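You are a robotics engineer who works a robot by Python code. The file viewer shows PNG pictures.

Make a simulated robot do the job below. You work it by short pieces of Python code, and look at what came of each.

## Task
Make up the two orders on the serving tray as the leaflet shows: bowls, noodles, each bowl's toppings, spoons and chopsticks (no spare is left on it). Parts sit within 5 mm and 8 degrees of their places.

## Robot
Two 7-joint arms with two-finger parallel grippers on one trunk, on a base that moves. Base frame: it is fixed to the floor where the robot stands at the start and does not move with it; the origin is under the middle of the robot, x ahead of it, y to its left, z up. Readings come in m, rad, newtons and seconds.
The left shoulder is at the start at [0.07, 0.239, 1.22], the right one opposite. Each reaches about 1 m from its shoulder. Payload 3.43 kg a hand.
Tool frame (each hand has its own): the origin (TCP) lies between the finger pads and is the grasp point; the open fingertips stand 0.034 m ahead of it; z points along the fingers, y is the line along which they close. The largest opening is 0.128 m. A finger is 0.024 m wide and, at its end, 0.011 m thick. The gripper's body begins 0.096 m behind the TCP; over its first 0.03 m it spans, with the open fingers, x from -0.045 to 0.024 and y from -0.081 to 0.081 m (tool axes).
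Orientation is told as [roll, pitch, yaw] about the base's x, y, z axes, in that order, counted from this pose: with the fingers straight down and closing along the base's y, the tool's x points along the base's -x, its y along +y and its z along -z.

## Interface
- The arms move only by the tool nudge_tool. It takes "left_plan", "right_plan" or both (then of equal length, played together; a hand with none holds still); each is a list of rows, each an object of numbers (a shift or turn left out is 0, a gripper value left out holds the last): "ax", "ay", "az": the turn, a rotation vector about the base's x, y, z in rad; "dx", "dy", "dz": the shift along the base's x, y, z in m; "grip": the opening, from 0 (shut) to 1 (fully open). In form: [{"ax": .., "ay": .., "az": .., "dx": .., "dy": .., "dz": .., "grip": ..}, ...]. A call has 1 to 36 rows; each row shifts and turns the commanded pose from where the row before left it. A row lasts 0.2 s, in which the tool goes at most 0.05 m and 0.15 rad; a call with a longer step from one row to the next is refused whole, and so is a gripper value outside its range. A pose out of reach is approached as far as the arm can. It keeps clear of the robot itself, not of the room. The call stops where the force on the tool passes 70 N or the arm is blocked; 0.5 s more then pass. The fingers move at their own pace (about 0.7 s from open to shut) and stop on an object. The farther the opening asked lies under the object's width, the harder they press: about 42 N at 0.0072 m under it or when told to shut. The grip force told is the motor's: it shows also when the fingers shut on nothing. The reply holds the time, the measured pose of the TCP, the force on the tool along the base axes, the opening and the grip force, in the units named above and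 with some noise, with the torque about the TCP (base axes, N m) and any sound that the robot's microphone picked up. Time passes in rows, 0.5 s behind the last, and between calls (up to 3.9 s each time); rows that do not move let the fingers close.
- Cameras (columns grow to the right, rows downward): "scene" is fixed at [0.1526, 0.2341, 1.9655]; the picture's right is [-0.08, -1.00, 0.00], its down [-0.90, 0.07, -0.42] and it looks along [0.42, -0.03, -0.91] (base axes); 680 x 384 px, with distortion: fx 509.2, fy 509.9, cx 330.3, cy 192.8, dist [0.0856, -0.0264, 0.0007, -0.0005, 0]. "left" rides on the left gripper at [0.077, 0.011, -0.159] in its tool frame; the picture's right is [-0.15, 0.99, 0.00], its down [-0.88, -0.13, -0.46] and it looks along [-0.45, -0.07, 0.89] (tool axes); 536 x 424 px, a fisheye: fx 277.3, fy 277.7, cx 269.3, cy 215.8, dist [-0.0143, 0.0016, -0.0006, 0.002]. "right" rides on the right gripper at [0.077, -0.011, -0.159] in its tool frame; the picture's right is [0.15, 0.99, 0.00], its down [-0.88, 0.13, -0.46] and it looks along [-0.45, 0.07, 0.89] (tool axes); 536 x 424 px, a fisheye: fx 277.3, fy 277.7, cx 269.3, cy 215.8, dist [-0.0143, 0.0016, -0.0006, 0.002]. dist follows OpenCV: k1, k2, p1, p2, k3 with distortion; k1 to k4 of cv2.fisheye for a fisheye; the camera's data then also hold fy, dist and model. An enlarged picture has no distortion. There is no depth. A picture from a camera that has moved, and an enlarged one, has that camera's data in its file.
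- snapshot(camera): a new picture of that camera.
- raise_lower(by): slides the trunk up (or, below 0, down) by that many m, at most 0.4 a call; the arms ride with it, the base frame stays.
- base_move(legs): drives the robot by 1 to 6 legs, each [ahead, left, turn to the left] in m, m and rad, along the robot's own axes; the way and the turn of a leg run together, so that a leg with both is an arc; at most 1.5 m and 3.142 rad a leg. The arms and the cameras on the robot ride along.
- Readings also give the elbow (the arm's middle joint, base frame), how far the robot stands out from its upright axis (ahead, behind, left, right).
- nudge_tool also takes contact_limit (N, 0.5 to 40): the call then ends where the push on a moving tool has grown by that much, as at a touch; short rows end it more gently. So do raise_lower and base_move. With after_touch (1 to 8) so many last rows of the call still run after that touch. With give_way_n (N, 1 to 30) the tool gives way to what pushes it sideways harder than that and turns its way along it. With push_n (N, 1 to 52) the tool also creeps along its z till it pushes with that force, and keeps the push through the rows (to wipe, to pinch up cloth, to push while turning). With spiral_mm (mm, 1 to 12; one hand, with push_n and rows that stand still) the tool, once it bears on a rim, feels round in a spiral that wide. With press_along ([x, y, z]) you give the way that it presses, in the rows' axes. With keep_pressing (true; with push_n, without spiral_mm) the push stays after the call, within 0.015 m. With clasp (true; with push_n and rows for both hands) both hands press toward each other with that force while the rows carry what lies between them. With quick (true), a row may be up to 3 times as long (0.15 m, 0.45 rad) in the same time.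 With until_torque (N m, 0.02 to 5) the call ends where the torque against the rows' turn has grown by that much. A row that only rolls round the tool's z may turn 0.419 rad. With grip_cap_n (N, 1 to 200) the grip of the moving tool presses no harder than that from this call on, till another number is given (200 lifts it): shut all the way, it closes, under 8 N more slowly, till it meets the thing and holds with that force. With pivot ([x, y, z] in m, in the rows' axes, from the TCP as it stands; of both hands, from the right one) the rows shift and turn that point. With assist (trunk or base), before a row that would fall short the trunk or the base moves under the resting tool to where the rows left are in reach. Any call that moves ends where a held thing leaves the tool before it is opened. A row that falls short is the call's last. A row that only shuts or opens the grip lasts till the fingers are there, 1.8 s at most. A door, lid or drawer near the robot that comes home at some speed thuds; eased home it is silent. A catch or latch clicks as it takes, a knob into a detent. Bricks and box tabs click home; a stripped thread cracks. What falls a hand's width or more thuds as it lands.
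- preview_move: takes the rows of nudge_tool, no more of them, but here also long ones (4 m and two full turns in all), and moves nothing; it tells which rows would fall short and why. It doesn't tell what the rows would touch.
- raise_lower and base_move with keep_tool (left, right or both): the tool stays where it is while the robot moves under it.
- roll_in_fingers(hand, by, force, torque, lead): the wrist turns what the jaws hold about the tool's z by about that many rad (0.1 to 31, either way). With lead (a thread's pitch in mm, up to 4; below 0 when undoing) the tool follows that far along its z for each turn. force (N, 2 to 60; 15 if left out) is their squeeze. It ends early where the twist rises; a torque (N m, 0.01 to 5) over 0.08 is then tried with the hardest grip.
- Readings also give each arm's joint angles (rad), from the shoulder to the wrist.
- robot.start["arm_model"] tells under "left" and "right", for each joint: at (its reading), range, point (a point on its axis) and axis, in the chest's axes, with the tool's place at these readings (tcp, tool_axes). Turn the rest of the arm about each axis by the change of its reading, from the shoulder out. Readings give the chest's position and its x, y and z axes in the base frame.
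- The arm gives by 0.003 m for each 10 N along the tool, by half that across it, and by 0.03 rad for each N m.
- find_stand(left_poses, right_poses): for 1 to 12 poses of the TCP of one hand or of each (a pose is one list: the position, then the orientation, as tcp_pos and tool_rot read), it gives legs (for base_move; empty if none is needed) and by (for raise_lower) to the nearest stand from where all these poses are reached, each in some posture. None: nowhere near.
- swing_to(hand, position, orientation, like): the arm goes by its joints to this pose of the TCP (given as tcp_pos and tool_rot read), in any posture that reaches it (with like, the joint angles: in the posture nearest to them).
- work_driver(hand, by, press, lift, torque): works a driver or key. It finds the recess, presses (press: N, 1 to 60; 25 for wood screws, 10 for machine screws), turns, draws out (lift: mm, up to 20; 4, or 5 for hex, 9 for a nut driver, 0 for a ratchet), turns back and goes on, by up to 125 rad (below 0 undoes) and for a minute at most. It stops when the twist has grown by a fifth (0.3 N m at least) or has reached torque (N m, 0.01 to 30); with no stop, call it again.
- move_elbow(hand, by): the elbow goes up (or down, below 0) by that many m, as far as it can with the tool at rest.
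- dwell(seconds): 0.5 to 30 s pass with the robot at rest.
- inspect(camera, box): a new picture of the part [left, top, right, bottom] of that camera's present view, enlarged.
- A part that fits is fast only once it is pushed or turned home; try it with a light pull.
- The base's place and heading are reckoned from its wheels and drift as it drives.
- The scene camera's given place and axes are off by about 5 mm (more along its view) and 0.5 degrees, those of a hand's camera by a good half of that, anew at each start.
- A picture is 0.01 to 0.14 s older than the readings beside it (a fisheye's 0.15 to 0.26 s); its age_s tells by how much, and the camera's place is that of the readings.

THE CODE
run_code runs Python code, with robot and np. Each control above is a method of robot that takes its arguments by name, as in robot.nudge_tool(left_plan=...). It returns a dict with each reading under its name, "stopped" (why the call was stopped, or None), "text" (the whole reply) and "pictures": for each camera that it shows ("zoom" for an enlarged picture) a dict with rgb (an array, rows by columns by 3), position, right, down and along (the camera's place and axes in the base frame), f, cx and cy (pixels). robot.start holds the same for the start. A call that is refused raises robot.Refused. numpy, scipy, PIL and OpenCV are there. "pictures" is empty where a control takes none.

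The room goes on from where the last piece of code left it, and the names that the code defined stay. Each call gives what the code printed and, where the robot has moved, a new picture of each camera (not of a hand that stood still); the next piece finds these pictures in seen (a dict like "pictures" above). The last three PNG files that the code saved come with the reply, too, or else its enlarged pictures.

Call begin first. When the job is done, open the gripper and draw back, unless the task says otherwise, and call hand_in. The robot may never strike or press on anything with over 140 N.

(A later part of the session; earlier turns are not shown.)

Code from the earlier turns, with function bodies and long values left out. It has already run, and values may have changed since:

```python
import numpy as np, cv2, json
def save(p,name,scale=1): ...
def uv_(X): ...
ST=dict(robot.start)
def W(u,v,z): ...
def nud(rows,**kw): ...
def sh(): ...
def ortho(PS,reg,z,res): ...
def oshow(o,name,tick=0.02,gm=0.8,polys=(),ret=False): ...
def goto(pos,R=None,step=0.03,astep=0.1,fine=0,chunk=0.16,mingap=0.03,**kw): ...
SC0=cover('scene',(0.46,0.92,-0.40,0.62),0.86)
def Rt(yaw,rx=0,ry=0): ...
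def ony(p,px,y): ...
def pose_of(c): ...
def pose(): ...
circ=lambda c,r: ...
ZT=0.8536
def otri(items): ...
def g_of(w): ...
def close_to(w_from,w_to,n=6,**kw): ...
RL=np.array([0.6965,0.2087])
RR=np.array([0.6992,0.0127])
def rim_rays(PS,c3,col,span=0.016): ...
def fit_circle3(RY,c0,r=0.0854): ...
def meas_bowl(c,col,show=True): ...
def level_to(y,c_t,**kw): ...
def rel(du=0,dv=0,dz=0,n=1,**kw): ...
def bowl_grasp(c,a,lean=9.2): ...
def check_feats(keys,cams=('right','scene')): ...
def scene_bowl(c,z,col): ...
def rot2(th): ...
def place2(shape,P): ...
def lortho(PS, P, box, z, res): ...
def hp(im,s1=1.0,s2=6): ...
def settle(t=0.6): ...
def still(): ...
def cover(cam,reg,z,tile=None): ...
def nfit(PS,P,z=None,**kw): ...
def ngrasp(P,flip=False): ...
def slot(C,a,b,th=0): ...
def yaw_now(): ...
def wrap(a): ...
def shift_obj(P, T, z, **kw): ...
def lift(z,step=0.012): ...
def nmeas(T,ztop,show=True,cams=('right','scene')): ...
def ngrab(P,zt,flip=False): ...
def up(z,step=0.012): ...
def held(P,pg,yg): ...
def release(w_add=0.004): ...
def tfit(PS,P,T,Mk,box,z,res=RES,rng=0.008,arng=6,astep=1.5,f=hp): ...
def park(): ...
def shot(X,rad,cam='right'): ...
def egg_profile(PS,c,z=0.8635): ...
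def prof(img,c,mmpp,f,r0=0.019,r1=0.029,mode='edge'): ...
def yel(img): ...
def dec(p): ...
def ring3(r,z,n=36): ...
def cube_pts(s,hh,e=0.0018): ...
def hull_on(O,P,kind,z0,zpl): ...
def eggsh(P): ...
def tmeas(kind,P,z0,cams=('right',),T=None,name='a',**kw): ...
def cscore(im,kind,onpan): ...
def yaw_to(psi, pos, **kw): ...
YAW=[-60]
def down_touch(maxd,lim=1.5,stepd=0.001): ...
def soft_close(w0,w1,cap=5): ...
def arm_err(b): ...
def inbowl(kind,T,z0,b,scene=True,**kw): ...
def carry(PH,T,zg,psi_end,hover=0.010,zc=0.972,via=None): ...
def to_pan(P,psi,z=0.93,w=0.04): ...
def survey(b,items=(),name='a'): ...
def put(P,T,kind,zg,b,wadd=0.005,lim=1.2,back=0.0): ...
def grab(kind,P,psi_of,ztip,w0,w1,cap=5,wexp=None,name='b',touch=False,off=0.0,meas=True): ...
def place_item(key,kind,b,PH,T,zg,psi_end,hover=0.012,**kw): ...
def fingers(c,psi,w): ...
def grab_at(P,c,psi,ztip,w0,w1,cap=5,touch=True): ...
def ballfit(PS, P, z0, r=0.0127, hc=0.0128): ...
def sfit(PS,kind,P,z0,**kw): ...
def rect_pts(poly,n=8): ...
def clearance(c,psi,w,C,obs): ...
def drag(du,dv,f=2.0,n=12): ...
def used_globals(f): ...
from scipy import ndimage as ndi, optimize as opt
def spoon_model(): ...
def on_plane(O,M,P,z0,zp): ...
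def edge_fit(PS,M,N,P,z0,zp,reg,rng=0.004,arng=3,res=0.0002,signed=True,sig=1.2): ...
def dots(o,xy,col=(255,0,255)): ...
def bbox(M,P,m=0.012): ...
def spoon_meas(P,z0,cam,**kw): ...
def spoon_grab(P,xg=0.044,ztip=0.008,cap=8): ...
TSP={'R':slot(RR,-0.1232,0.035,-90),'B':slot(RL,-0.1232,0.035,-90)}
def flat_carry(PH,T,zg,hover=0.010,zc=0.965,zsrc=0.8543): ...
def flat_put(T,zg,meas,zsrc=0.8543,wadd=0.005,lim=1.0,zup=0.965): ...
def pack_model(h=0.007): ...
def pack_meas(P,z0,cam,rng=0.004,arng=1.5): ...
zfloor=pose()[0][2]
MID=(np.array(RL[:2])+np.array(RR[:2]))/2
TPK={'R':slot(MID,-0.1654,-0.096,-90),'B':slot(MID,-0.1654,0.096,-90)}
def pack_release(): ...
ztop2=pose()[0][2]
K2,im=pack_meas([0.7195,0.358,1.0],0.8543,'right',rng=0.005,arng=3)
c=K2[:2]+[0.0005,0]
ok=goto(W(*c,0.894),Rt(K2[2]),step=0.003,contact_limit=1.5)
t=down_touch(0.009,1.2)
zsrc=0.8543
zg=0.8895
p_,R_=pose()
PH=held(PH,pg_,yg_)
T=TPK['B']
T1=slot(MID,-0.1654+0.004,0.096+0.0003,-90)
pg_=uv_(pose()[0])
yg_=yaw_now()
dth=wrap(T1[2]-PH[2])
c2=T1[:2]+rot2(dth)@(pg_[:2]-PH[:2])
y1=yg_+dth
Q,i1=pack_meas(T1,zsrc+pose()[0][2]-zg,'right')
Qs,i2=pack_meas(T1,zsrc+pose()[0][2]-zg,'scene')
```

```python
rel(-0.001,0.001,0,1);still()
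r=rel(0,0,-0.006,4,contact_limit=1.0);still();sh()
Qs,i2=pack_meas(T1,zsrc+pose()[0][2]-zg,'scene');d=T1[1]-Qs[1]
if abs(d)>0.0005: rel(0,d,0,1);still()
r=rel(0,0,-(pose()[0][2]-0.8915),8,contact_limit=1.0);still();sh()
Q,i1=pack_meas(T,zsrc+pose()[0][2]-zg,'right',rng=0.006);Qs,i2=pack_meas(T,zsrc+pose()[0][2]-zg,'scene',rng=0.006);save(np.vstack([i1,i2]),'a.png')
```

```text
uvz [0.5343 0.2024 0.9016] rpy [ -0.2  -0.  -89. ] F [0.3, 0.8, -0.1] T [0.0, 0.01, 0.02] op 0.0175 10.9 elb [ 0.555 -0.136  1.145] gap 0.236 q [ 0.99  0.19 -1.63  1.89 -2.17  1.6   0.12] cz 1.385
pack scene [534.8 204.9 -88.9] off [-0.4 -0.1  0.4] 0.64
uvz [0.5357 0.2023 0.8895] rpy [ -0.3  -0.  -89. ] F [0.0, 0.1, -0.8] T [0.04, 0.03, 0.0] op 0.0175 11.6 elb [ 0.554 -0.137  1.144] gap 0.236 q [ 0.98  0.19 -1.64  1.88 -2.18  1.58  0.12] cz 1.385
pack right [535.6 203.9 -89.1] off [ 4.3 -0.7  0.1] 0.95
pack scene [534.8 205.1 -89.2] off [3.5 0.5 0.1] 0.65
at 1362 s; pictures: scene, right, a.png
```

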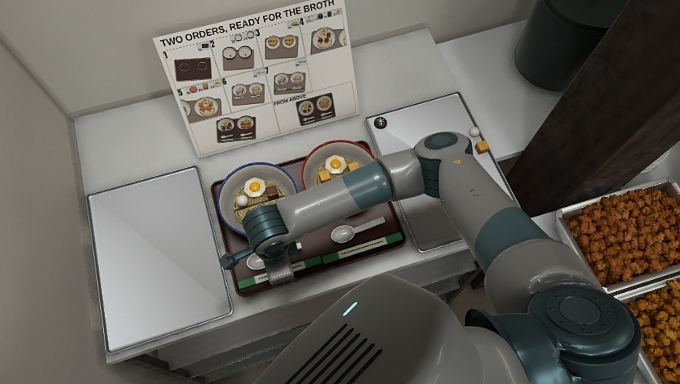

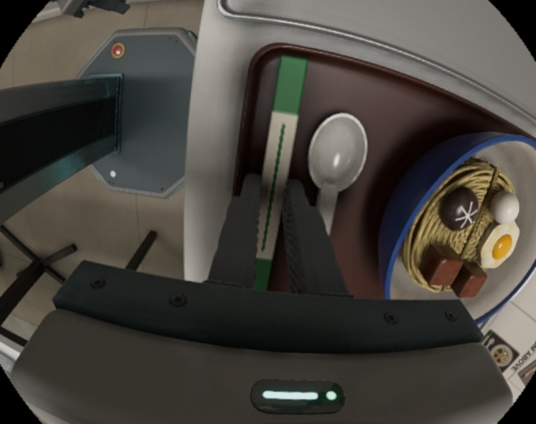

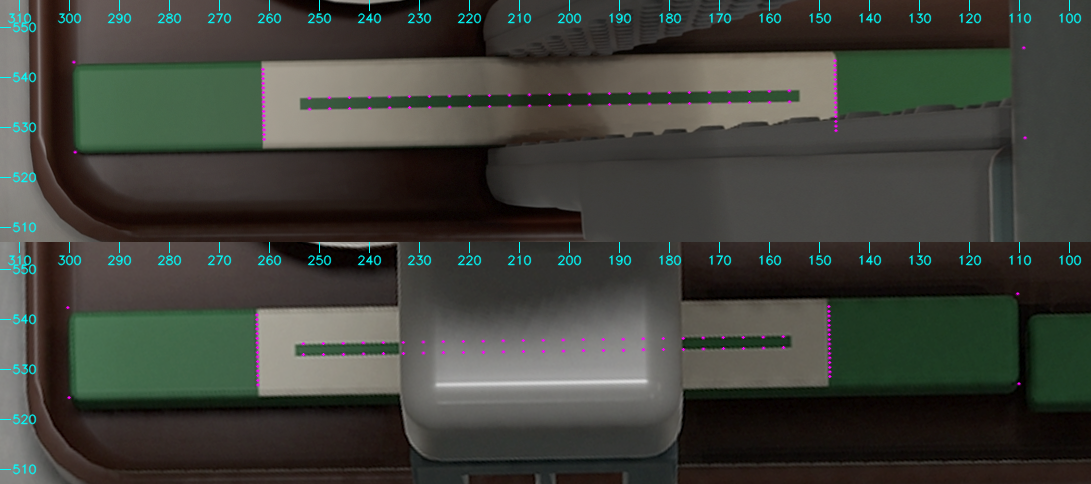

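```python
r=rel(-0.003,-0.0005,0,6,contact_limit=1.0);still();sh()
Qs,i2=pack_meas(T,ZT+0.0005,'scene',rng=0.004)
assert np.linalg.norm(Qs[:2]-T[:2])<0.002
pack_release()
nud([dict(grip=g_of(0.05))])
park();YAW[0]=0
robot.dwell(seconds=3);still()
ims=[pack_meas(TPK[b],ZT,'scene')[1] for b in 'BR'];save(np.vstack(ims),'a.png')
ims=[spoon_meas(TSP[b],ZT,'scene')[1] for b in 'BR']
```

```text
uvz [0.5321 0.2012 0.891 ] rpy [ -0.2  -0.1 -89. ] F [0.0, 1.0, -0.4] T [0.02, -0.01, 0.02] op 0.0175 11.0 elb [ 0.555 -0.135  1.144] gap 0.236 q [ 0.97  0.19 -1.65  1.88 -2.18  1.58  0.12] cz 1.385
pack scene [531.5 204.7 -89. ] off [0.2 0.1 0.3] 0.64
STOPPED: stopped in row 5 (right hand): the force on the tool changed by as much as was asked; the commanded pose now lies on the row's line, as far along as the tool got
uvz [0.5304 0.203  0.8901] rpy [ -0.1   0.  -89. ] F [0.0, -0.8, 0.5] T [-0.01, 0.01, -0.01] op 0.0175 11.4 elb [ 0.555 -0.135  1.144] gap 0.236 q [ 0.97  0.19 -1.65  1.88 -2.18  1.58  0.12] cz 1.385
uvz [0.5331 0.2018 0.8888] rpy [ -0.3  -0.1 -88.9] F [0.2, 0.5, -0.2] T [0.02, 0.01, 0.03] op 0.0213 0.1 elb [ 0.555 -0.135  1.144] gap 0.236 q [ 0.97  0.19 -1.65  1.88 -2.18  1.58  0.12] cz 1.385
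uvz [ 0.441  -0.2983  0.969 ] rpy [ 0.1 -0.1 -0.2] F [0.2, 0.8, -0.8] T [0.0, 0.03, 0.01] op 0.0503 0.1 elb [ 0.226 -0.514  1.355] gap 0.093 q [ 0.47  1.55 -1.1   2.35 -2.06  1.15 -2.24] cz 1.385
pack scene [531.7 205.2 -89. ] off [0.5 0.6 0.3] 0.99
pack scene [534.3  12.8 -89.1] off [0.6 0.2 0.1] 0.99
spoon scene [572.7 242.6 -89.3] off [-0.2  0.4 -0. ] 0.89
spoon scene [576.   45.8 -89.4] off [ 0.5 -0.3 -0.1] 0.86
at 1392 s; pictures: scene, right, a.png
```

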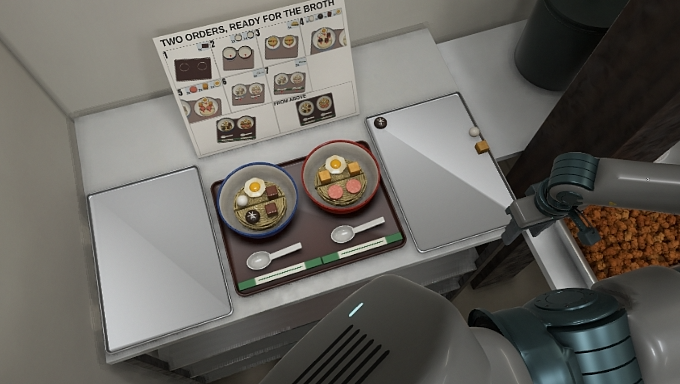

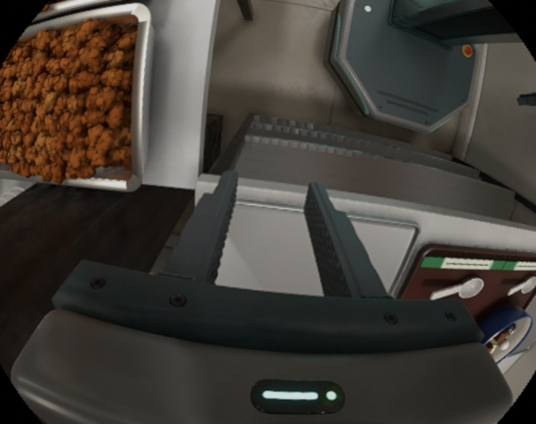

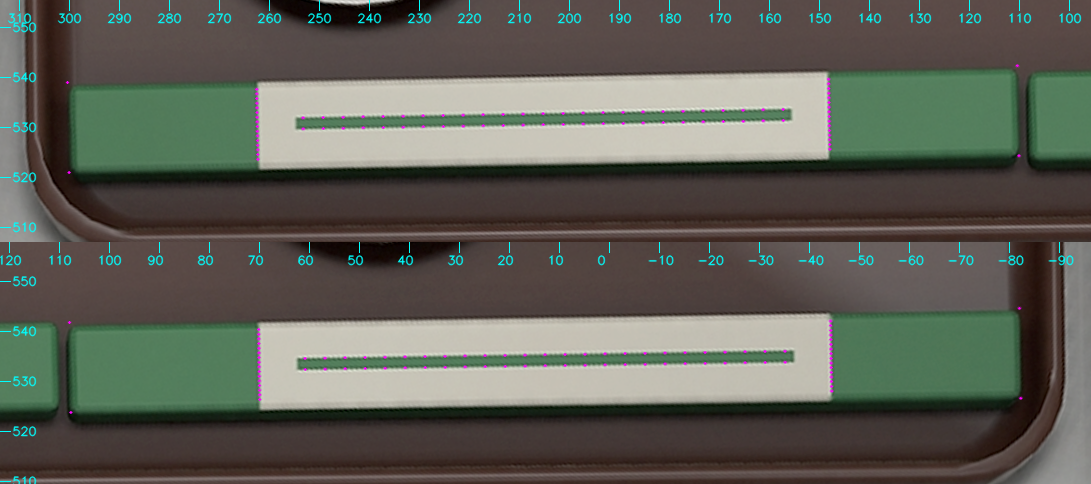

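```python
robot.dwell(seconds=10);still()
print(scene_bowl(RL,0.9153,'blue'),RL);print(scene_bowl(RR,0.9153,'red'),RR)
survey('B',['eggB','bc1','bc2','mush','ball'],name='a')
survey('R',['eggR','oc1','oc2','ham2','ham1'],name='b')
reg=(0.49,0.81,-0.11,0.33)
PF=cover('scene',reg,0.88);oshow(ortho(PF,reg,0.885,0.00036),'c',0.02)
```

```text
blue scene [698.4 208.5  85.9] 126
[0.6984 0.2085 0.0859] [0.6965 0.2087]
red scene [699.6  12.3  85.9] 113
[0.6996 0.0123 0.0859] [0.6992 0.0127]
noodle off [ 0.3 -0.3  0. ] 0.3
noodle off [ 0.  -0.3  0.4] 0.49
egg scene [735.6 208.7  91.7] off [ 1.2 -0.1  1. ] score 0.87
bc scene [707.2 174.5   0.7] off [-2.   1.4  0. ] score 0.92
bc scene [666.3 186.7   0.7] off [-1.1  0.6  0. ] score 0.88
mush scene [667.1 231.    0.7] off [0.3 1.  0. ] score 1.19
ball scene [708.3 243.6   0.7] off [ 0.  -0.3  0. ] score 0.45
noodle off [-0.9  0.3 -0.4] 0.26
noodle off [-0.6 -0.6  0. ] 0.46
egg scene [737.3  12.7  89.7] off [ 0.6 -0.4 -1. ] score 0.88
oc scene [709.9 -23.5   1.7] off [-1.5 -0.9  1. ] score 0.98
oc scene [710.1  47.6   1.7] off [-0.5 -0.6  1. ] score 0.98
ham scene [670.6  -9.7   0.7] off [ 0.9 -0.2  0. ] score 0.98
ham scene [669.1  34.7   0.7] off [0.  0.5 0. ] score 0.97
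at 1402 s; pictures: scene, a.png, b.png, c.png
```

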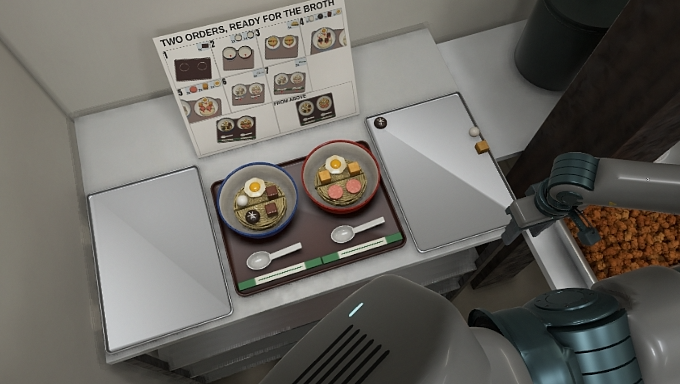

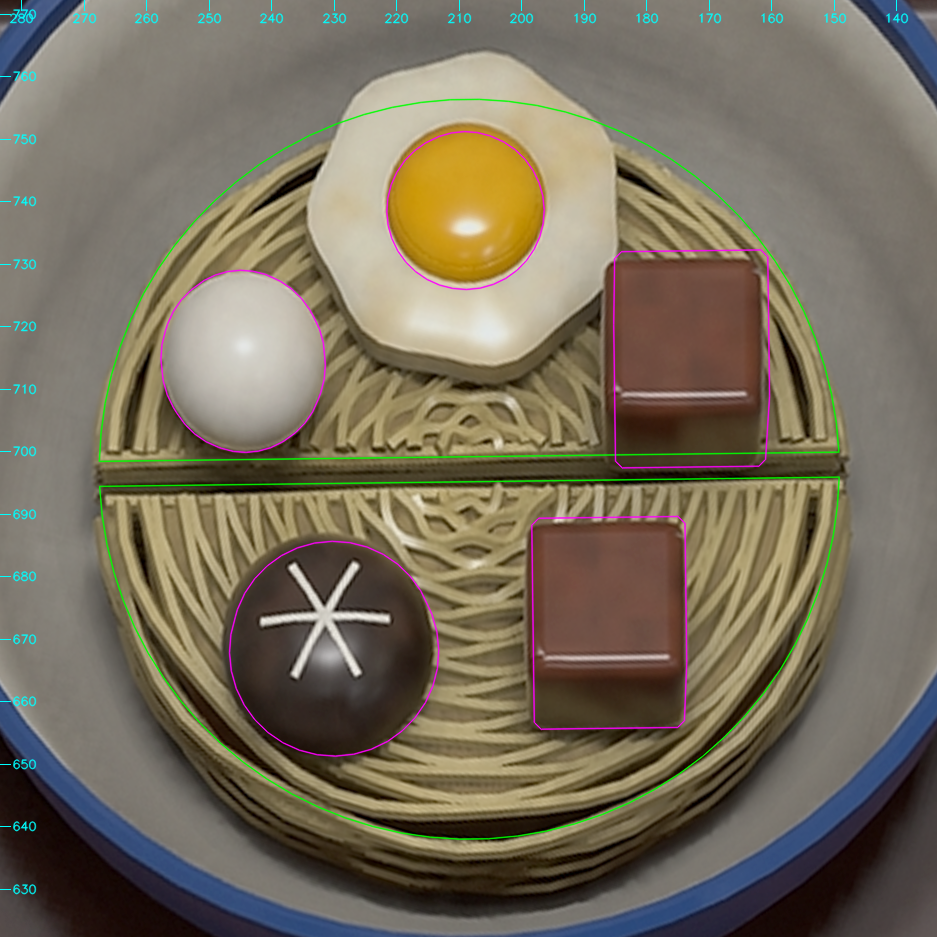

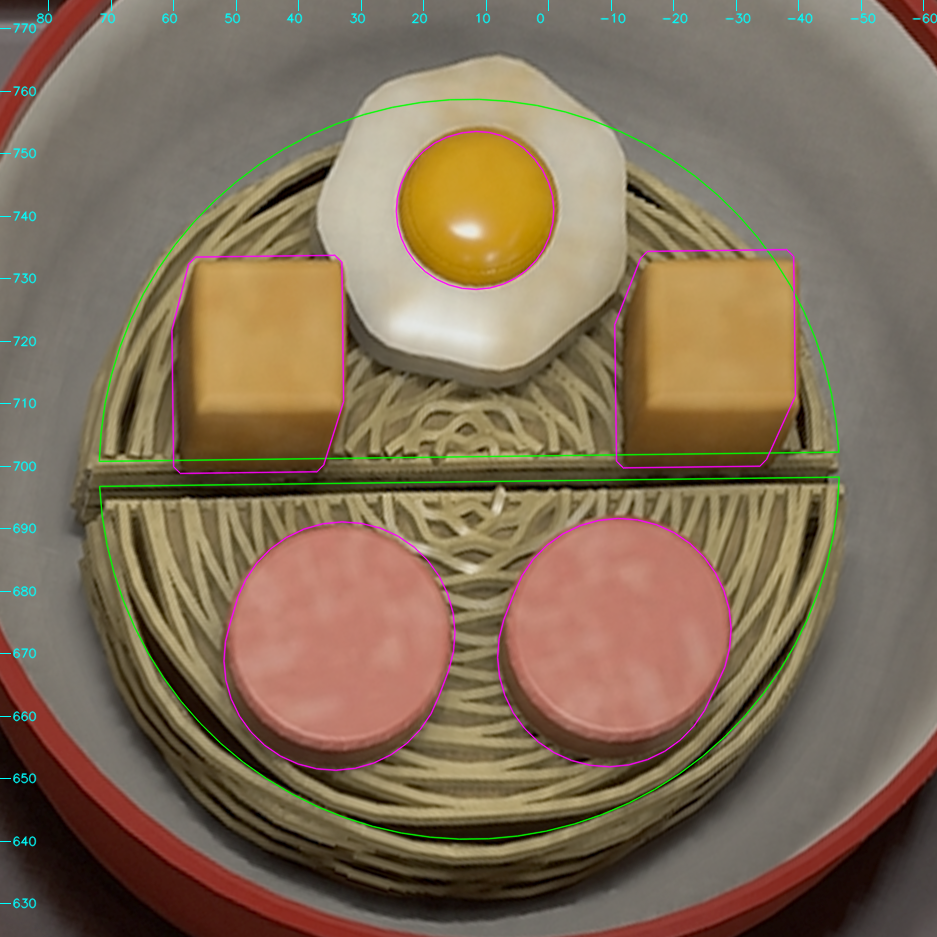

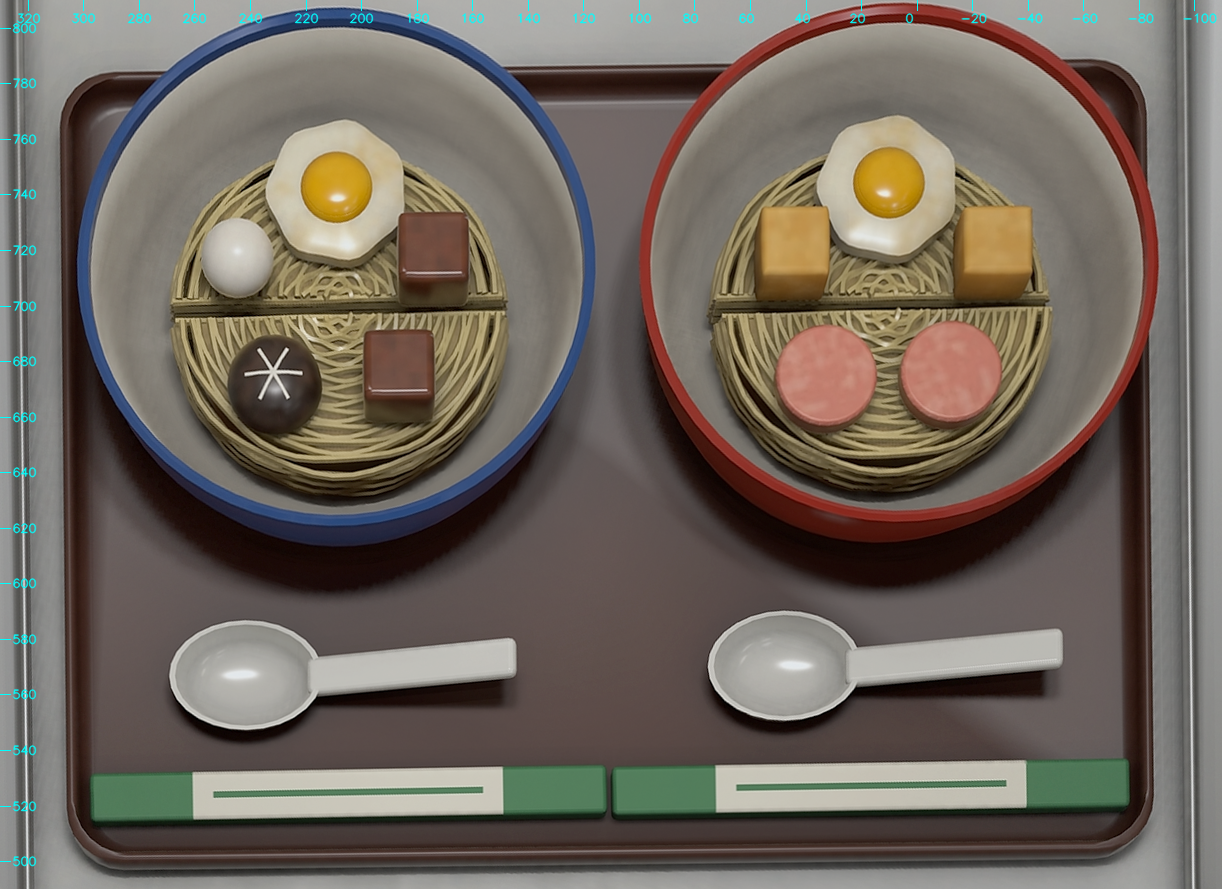

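```python
print(type(SC0), len(SC0))
reg=(0.44,0.95,-0.42,0.60)
PF2=cover('scene',reg,0.86)
a0=ortho(SC0 if isinstance(SC0,list) else [SC0],reg,0.86,0.0008);a1=ortho(PF2,reg,0.86,0.0008)
save(np.vstack([oshow(a0,'',0.05,ret=True),oshow(a1,'',0.05,ret=True)]),'a.png')
nud([dict(grip=0.8),{},{}]);sh()
print(ST['left_opening'],uv_(ST['left_tcp_pos']))
```

```text
<class 'list'> 30
uvz [ 0.439  -0.2992  0.9688] rpy [ 0.1 -0.  -0.2] F [-1.0, 0.2, -0.3] T [0.03, -0.01, 0.0] op 0.1021 0.1 elb [ 0.226 -0.511  1.359] gap 0.093 q [ 0.47  1.55 -1.1   2.35 -2.06  1.14 -2.25] cz 1.385
0.013 [0.1752 0.438  0.5217]
at 1404 s; pictures: scene, right, a.png
```

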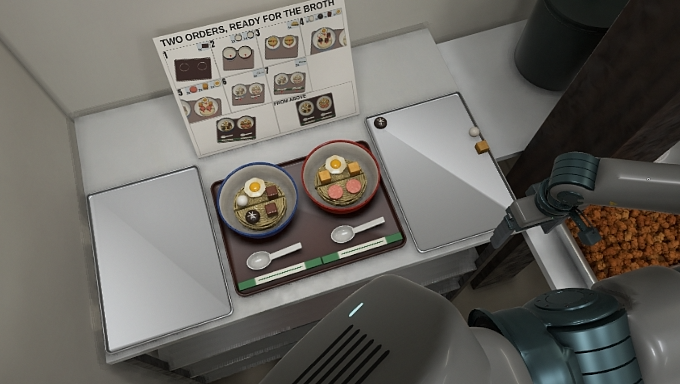

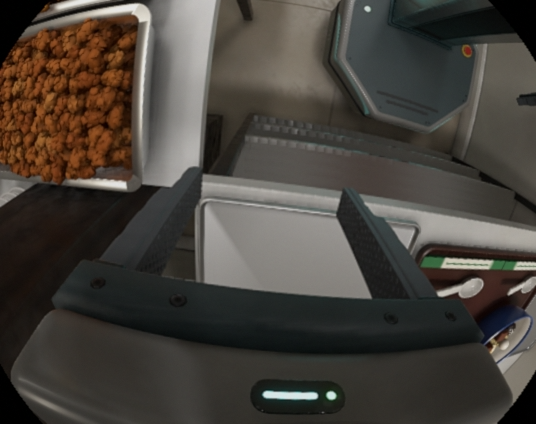

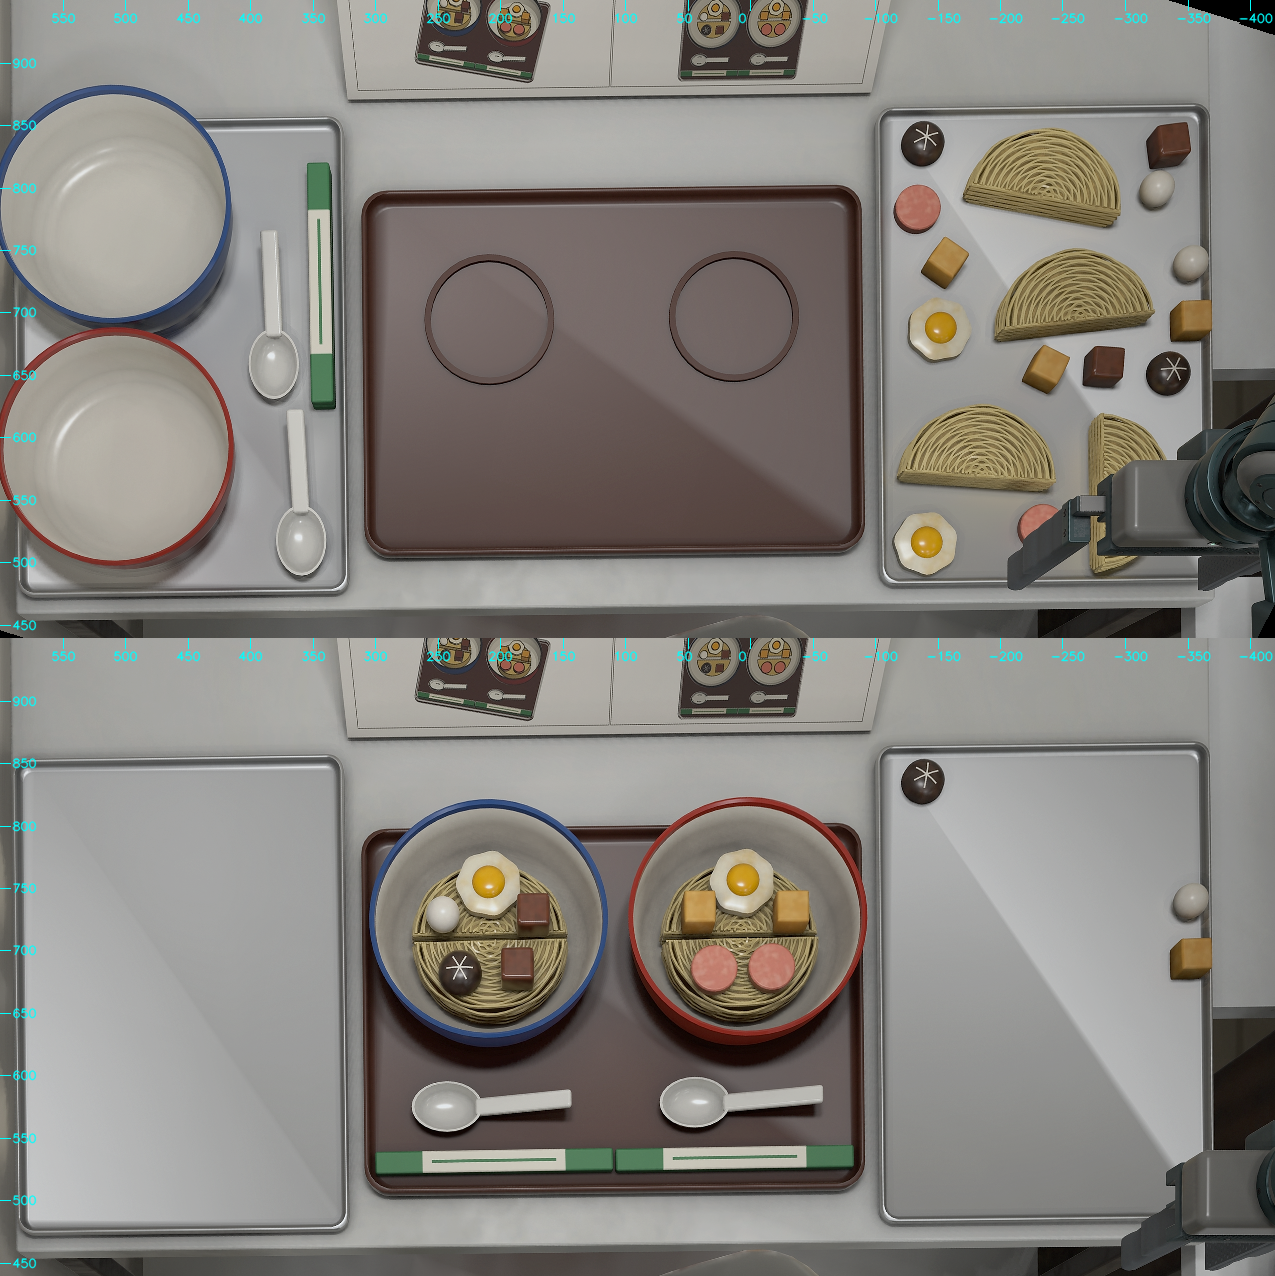

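```python
r=robot.nudge_tool(left_plan=[dict(grip=0.5),{},{}]);print(r['stopped'],r['left_opening'],r['left_ft_force'])
robot.dwell(seconds=5);still()
PG=cover('scene',(0.49,0.81,-0.11,0.33),0.88)
a=ortho(PF,(0.49,0.81,-0.11,0.33),0.885,0.0005)['img'].astype(float);b=ortho(PG,(0.49,0.81,-0.11,0.33),0.885,0.0005)['img'].astype(float)
df=ndi.gaussian_filter(np.abs(a-b).mean(2),1.5);print(df.max(),df.mean())
```

```text
None 0.064 [0.2, 0.3, -0.6]
1.3005347860109815 0.5777692945075757
at 1411 s; pictures: scene, left, 2840_zoom.png, 2841_zoom.png, 2842_zoom.png
```

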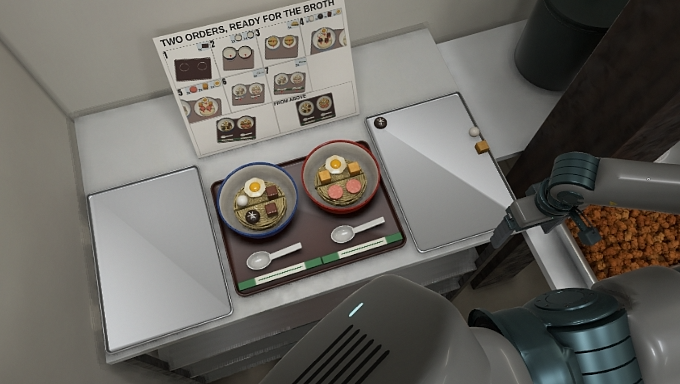

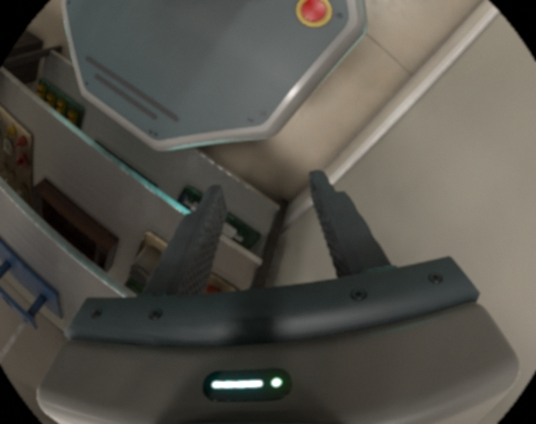

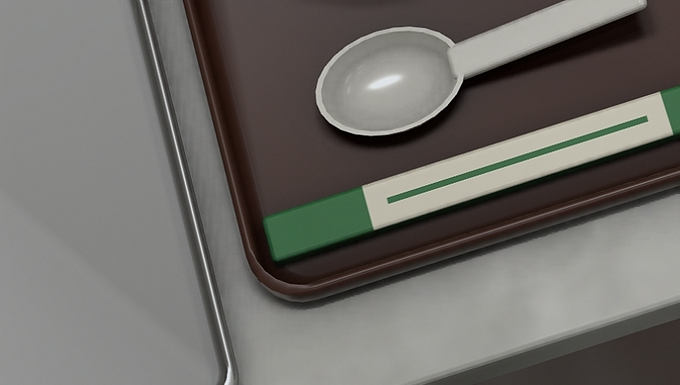

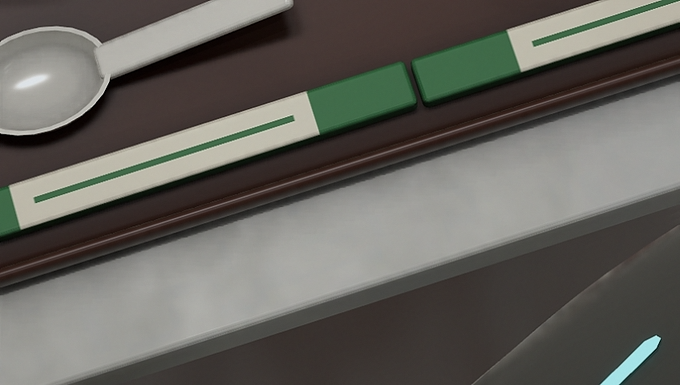

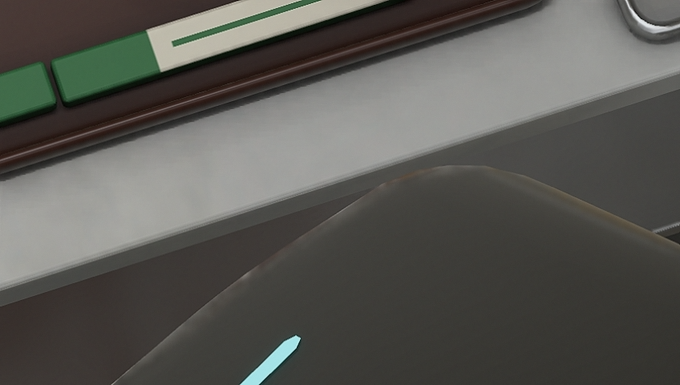

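Request:
hand_in()

```text
Handed in.
```

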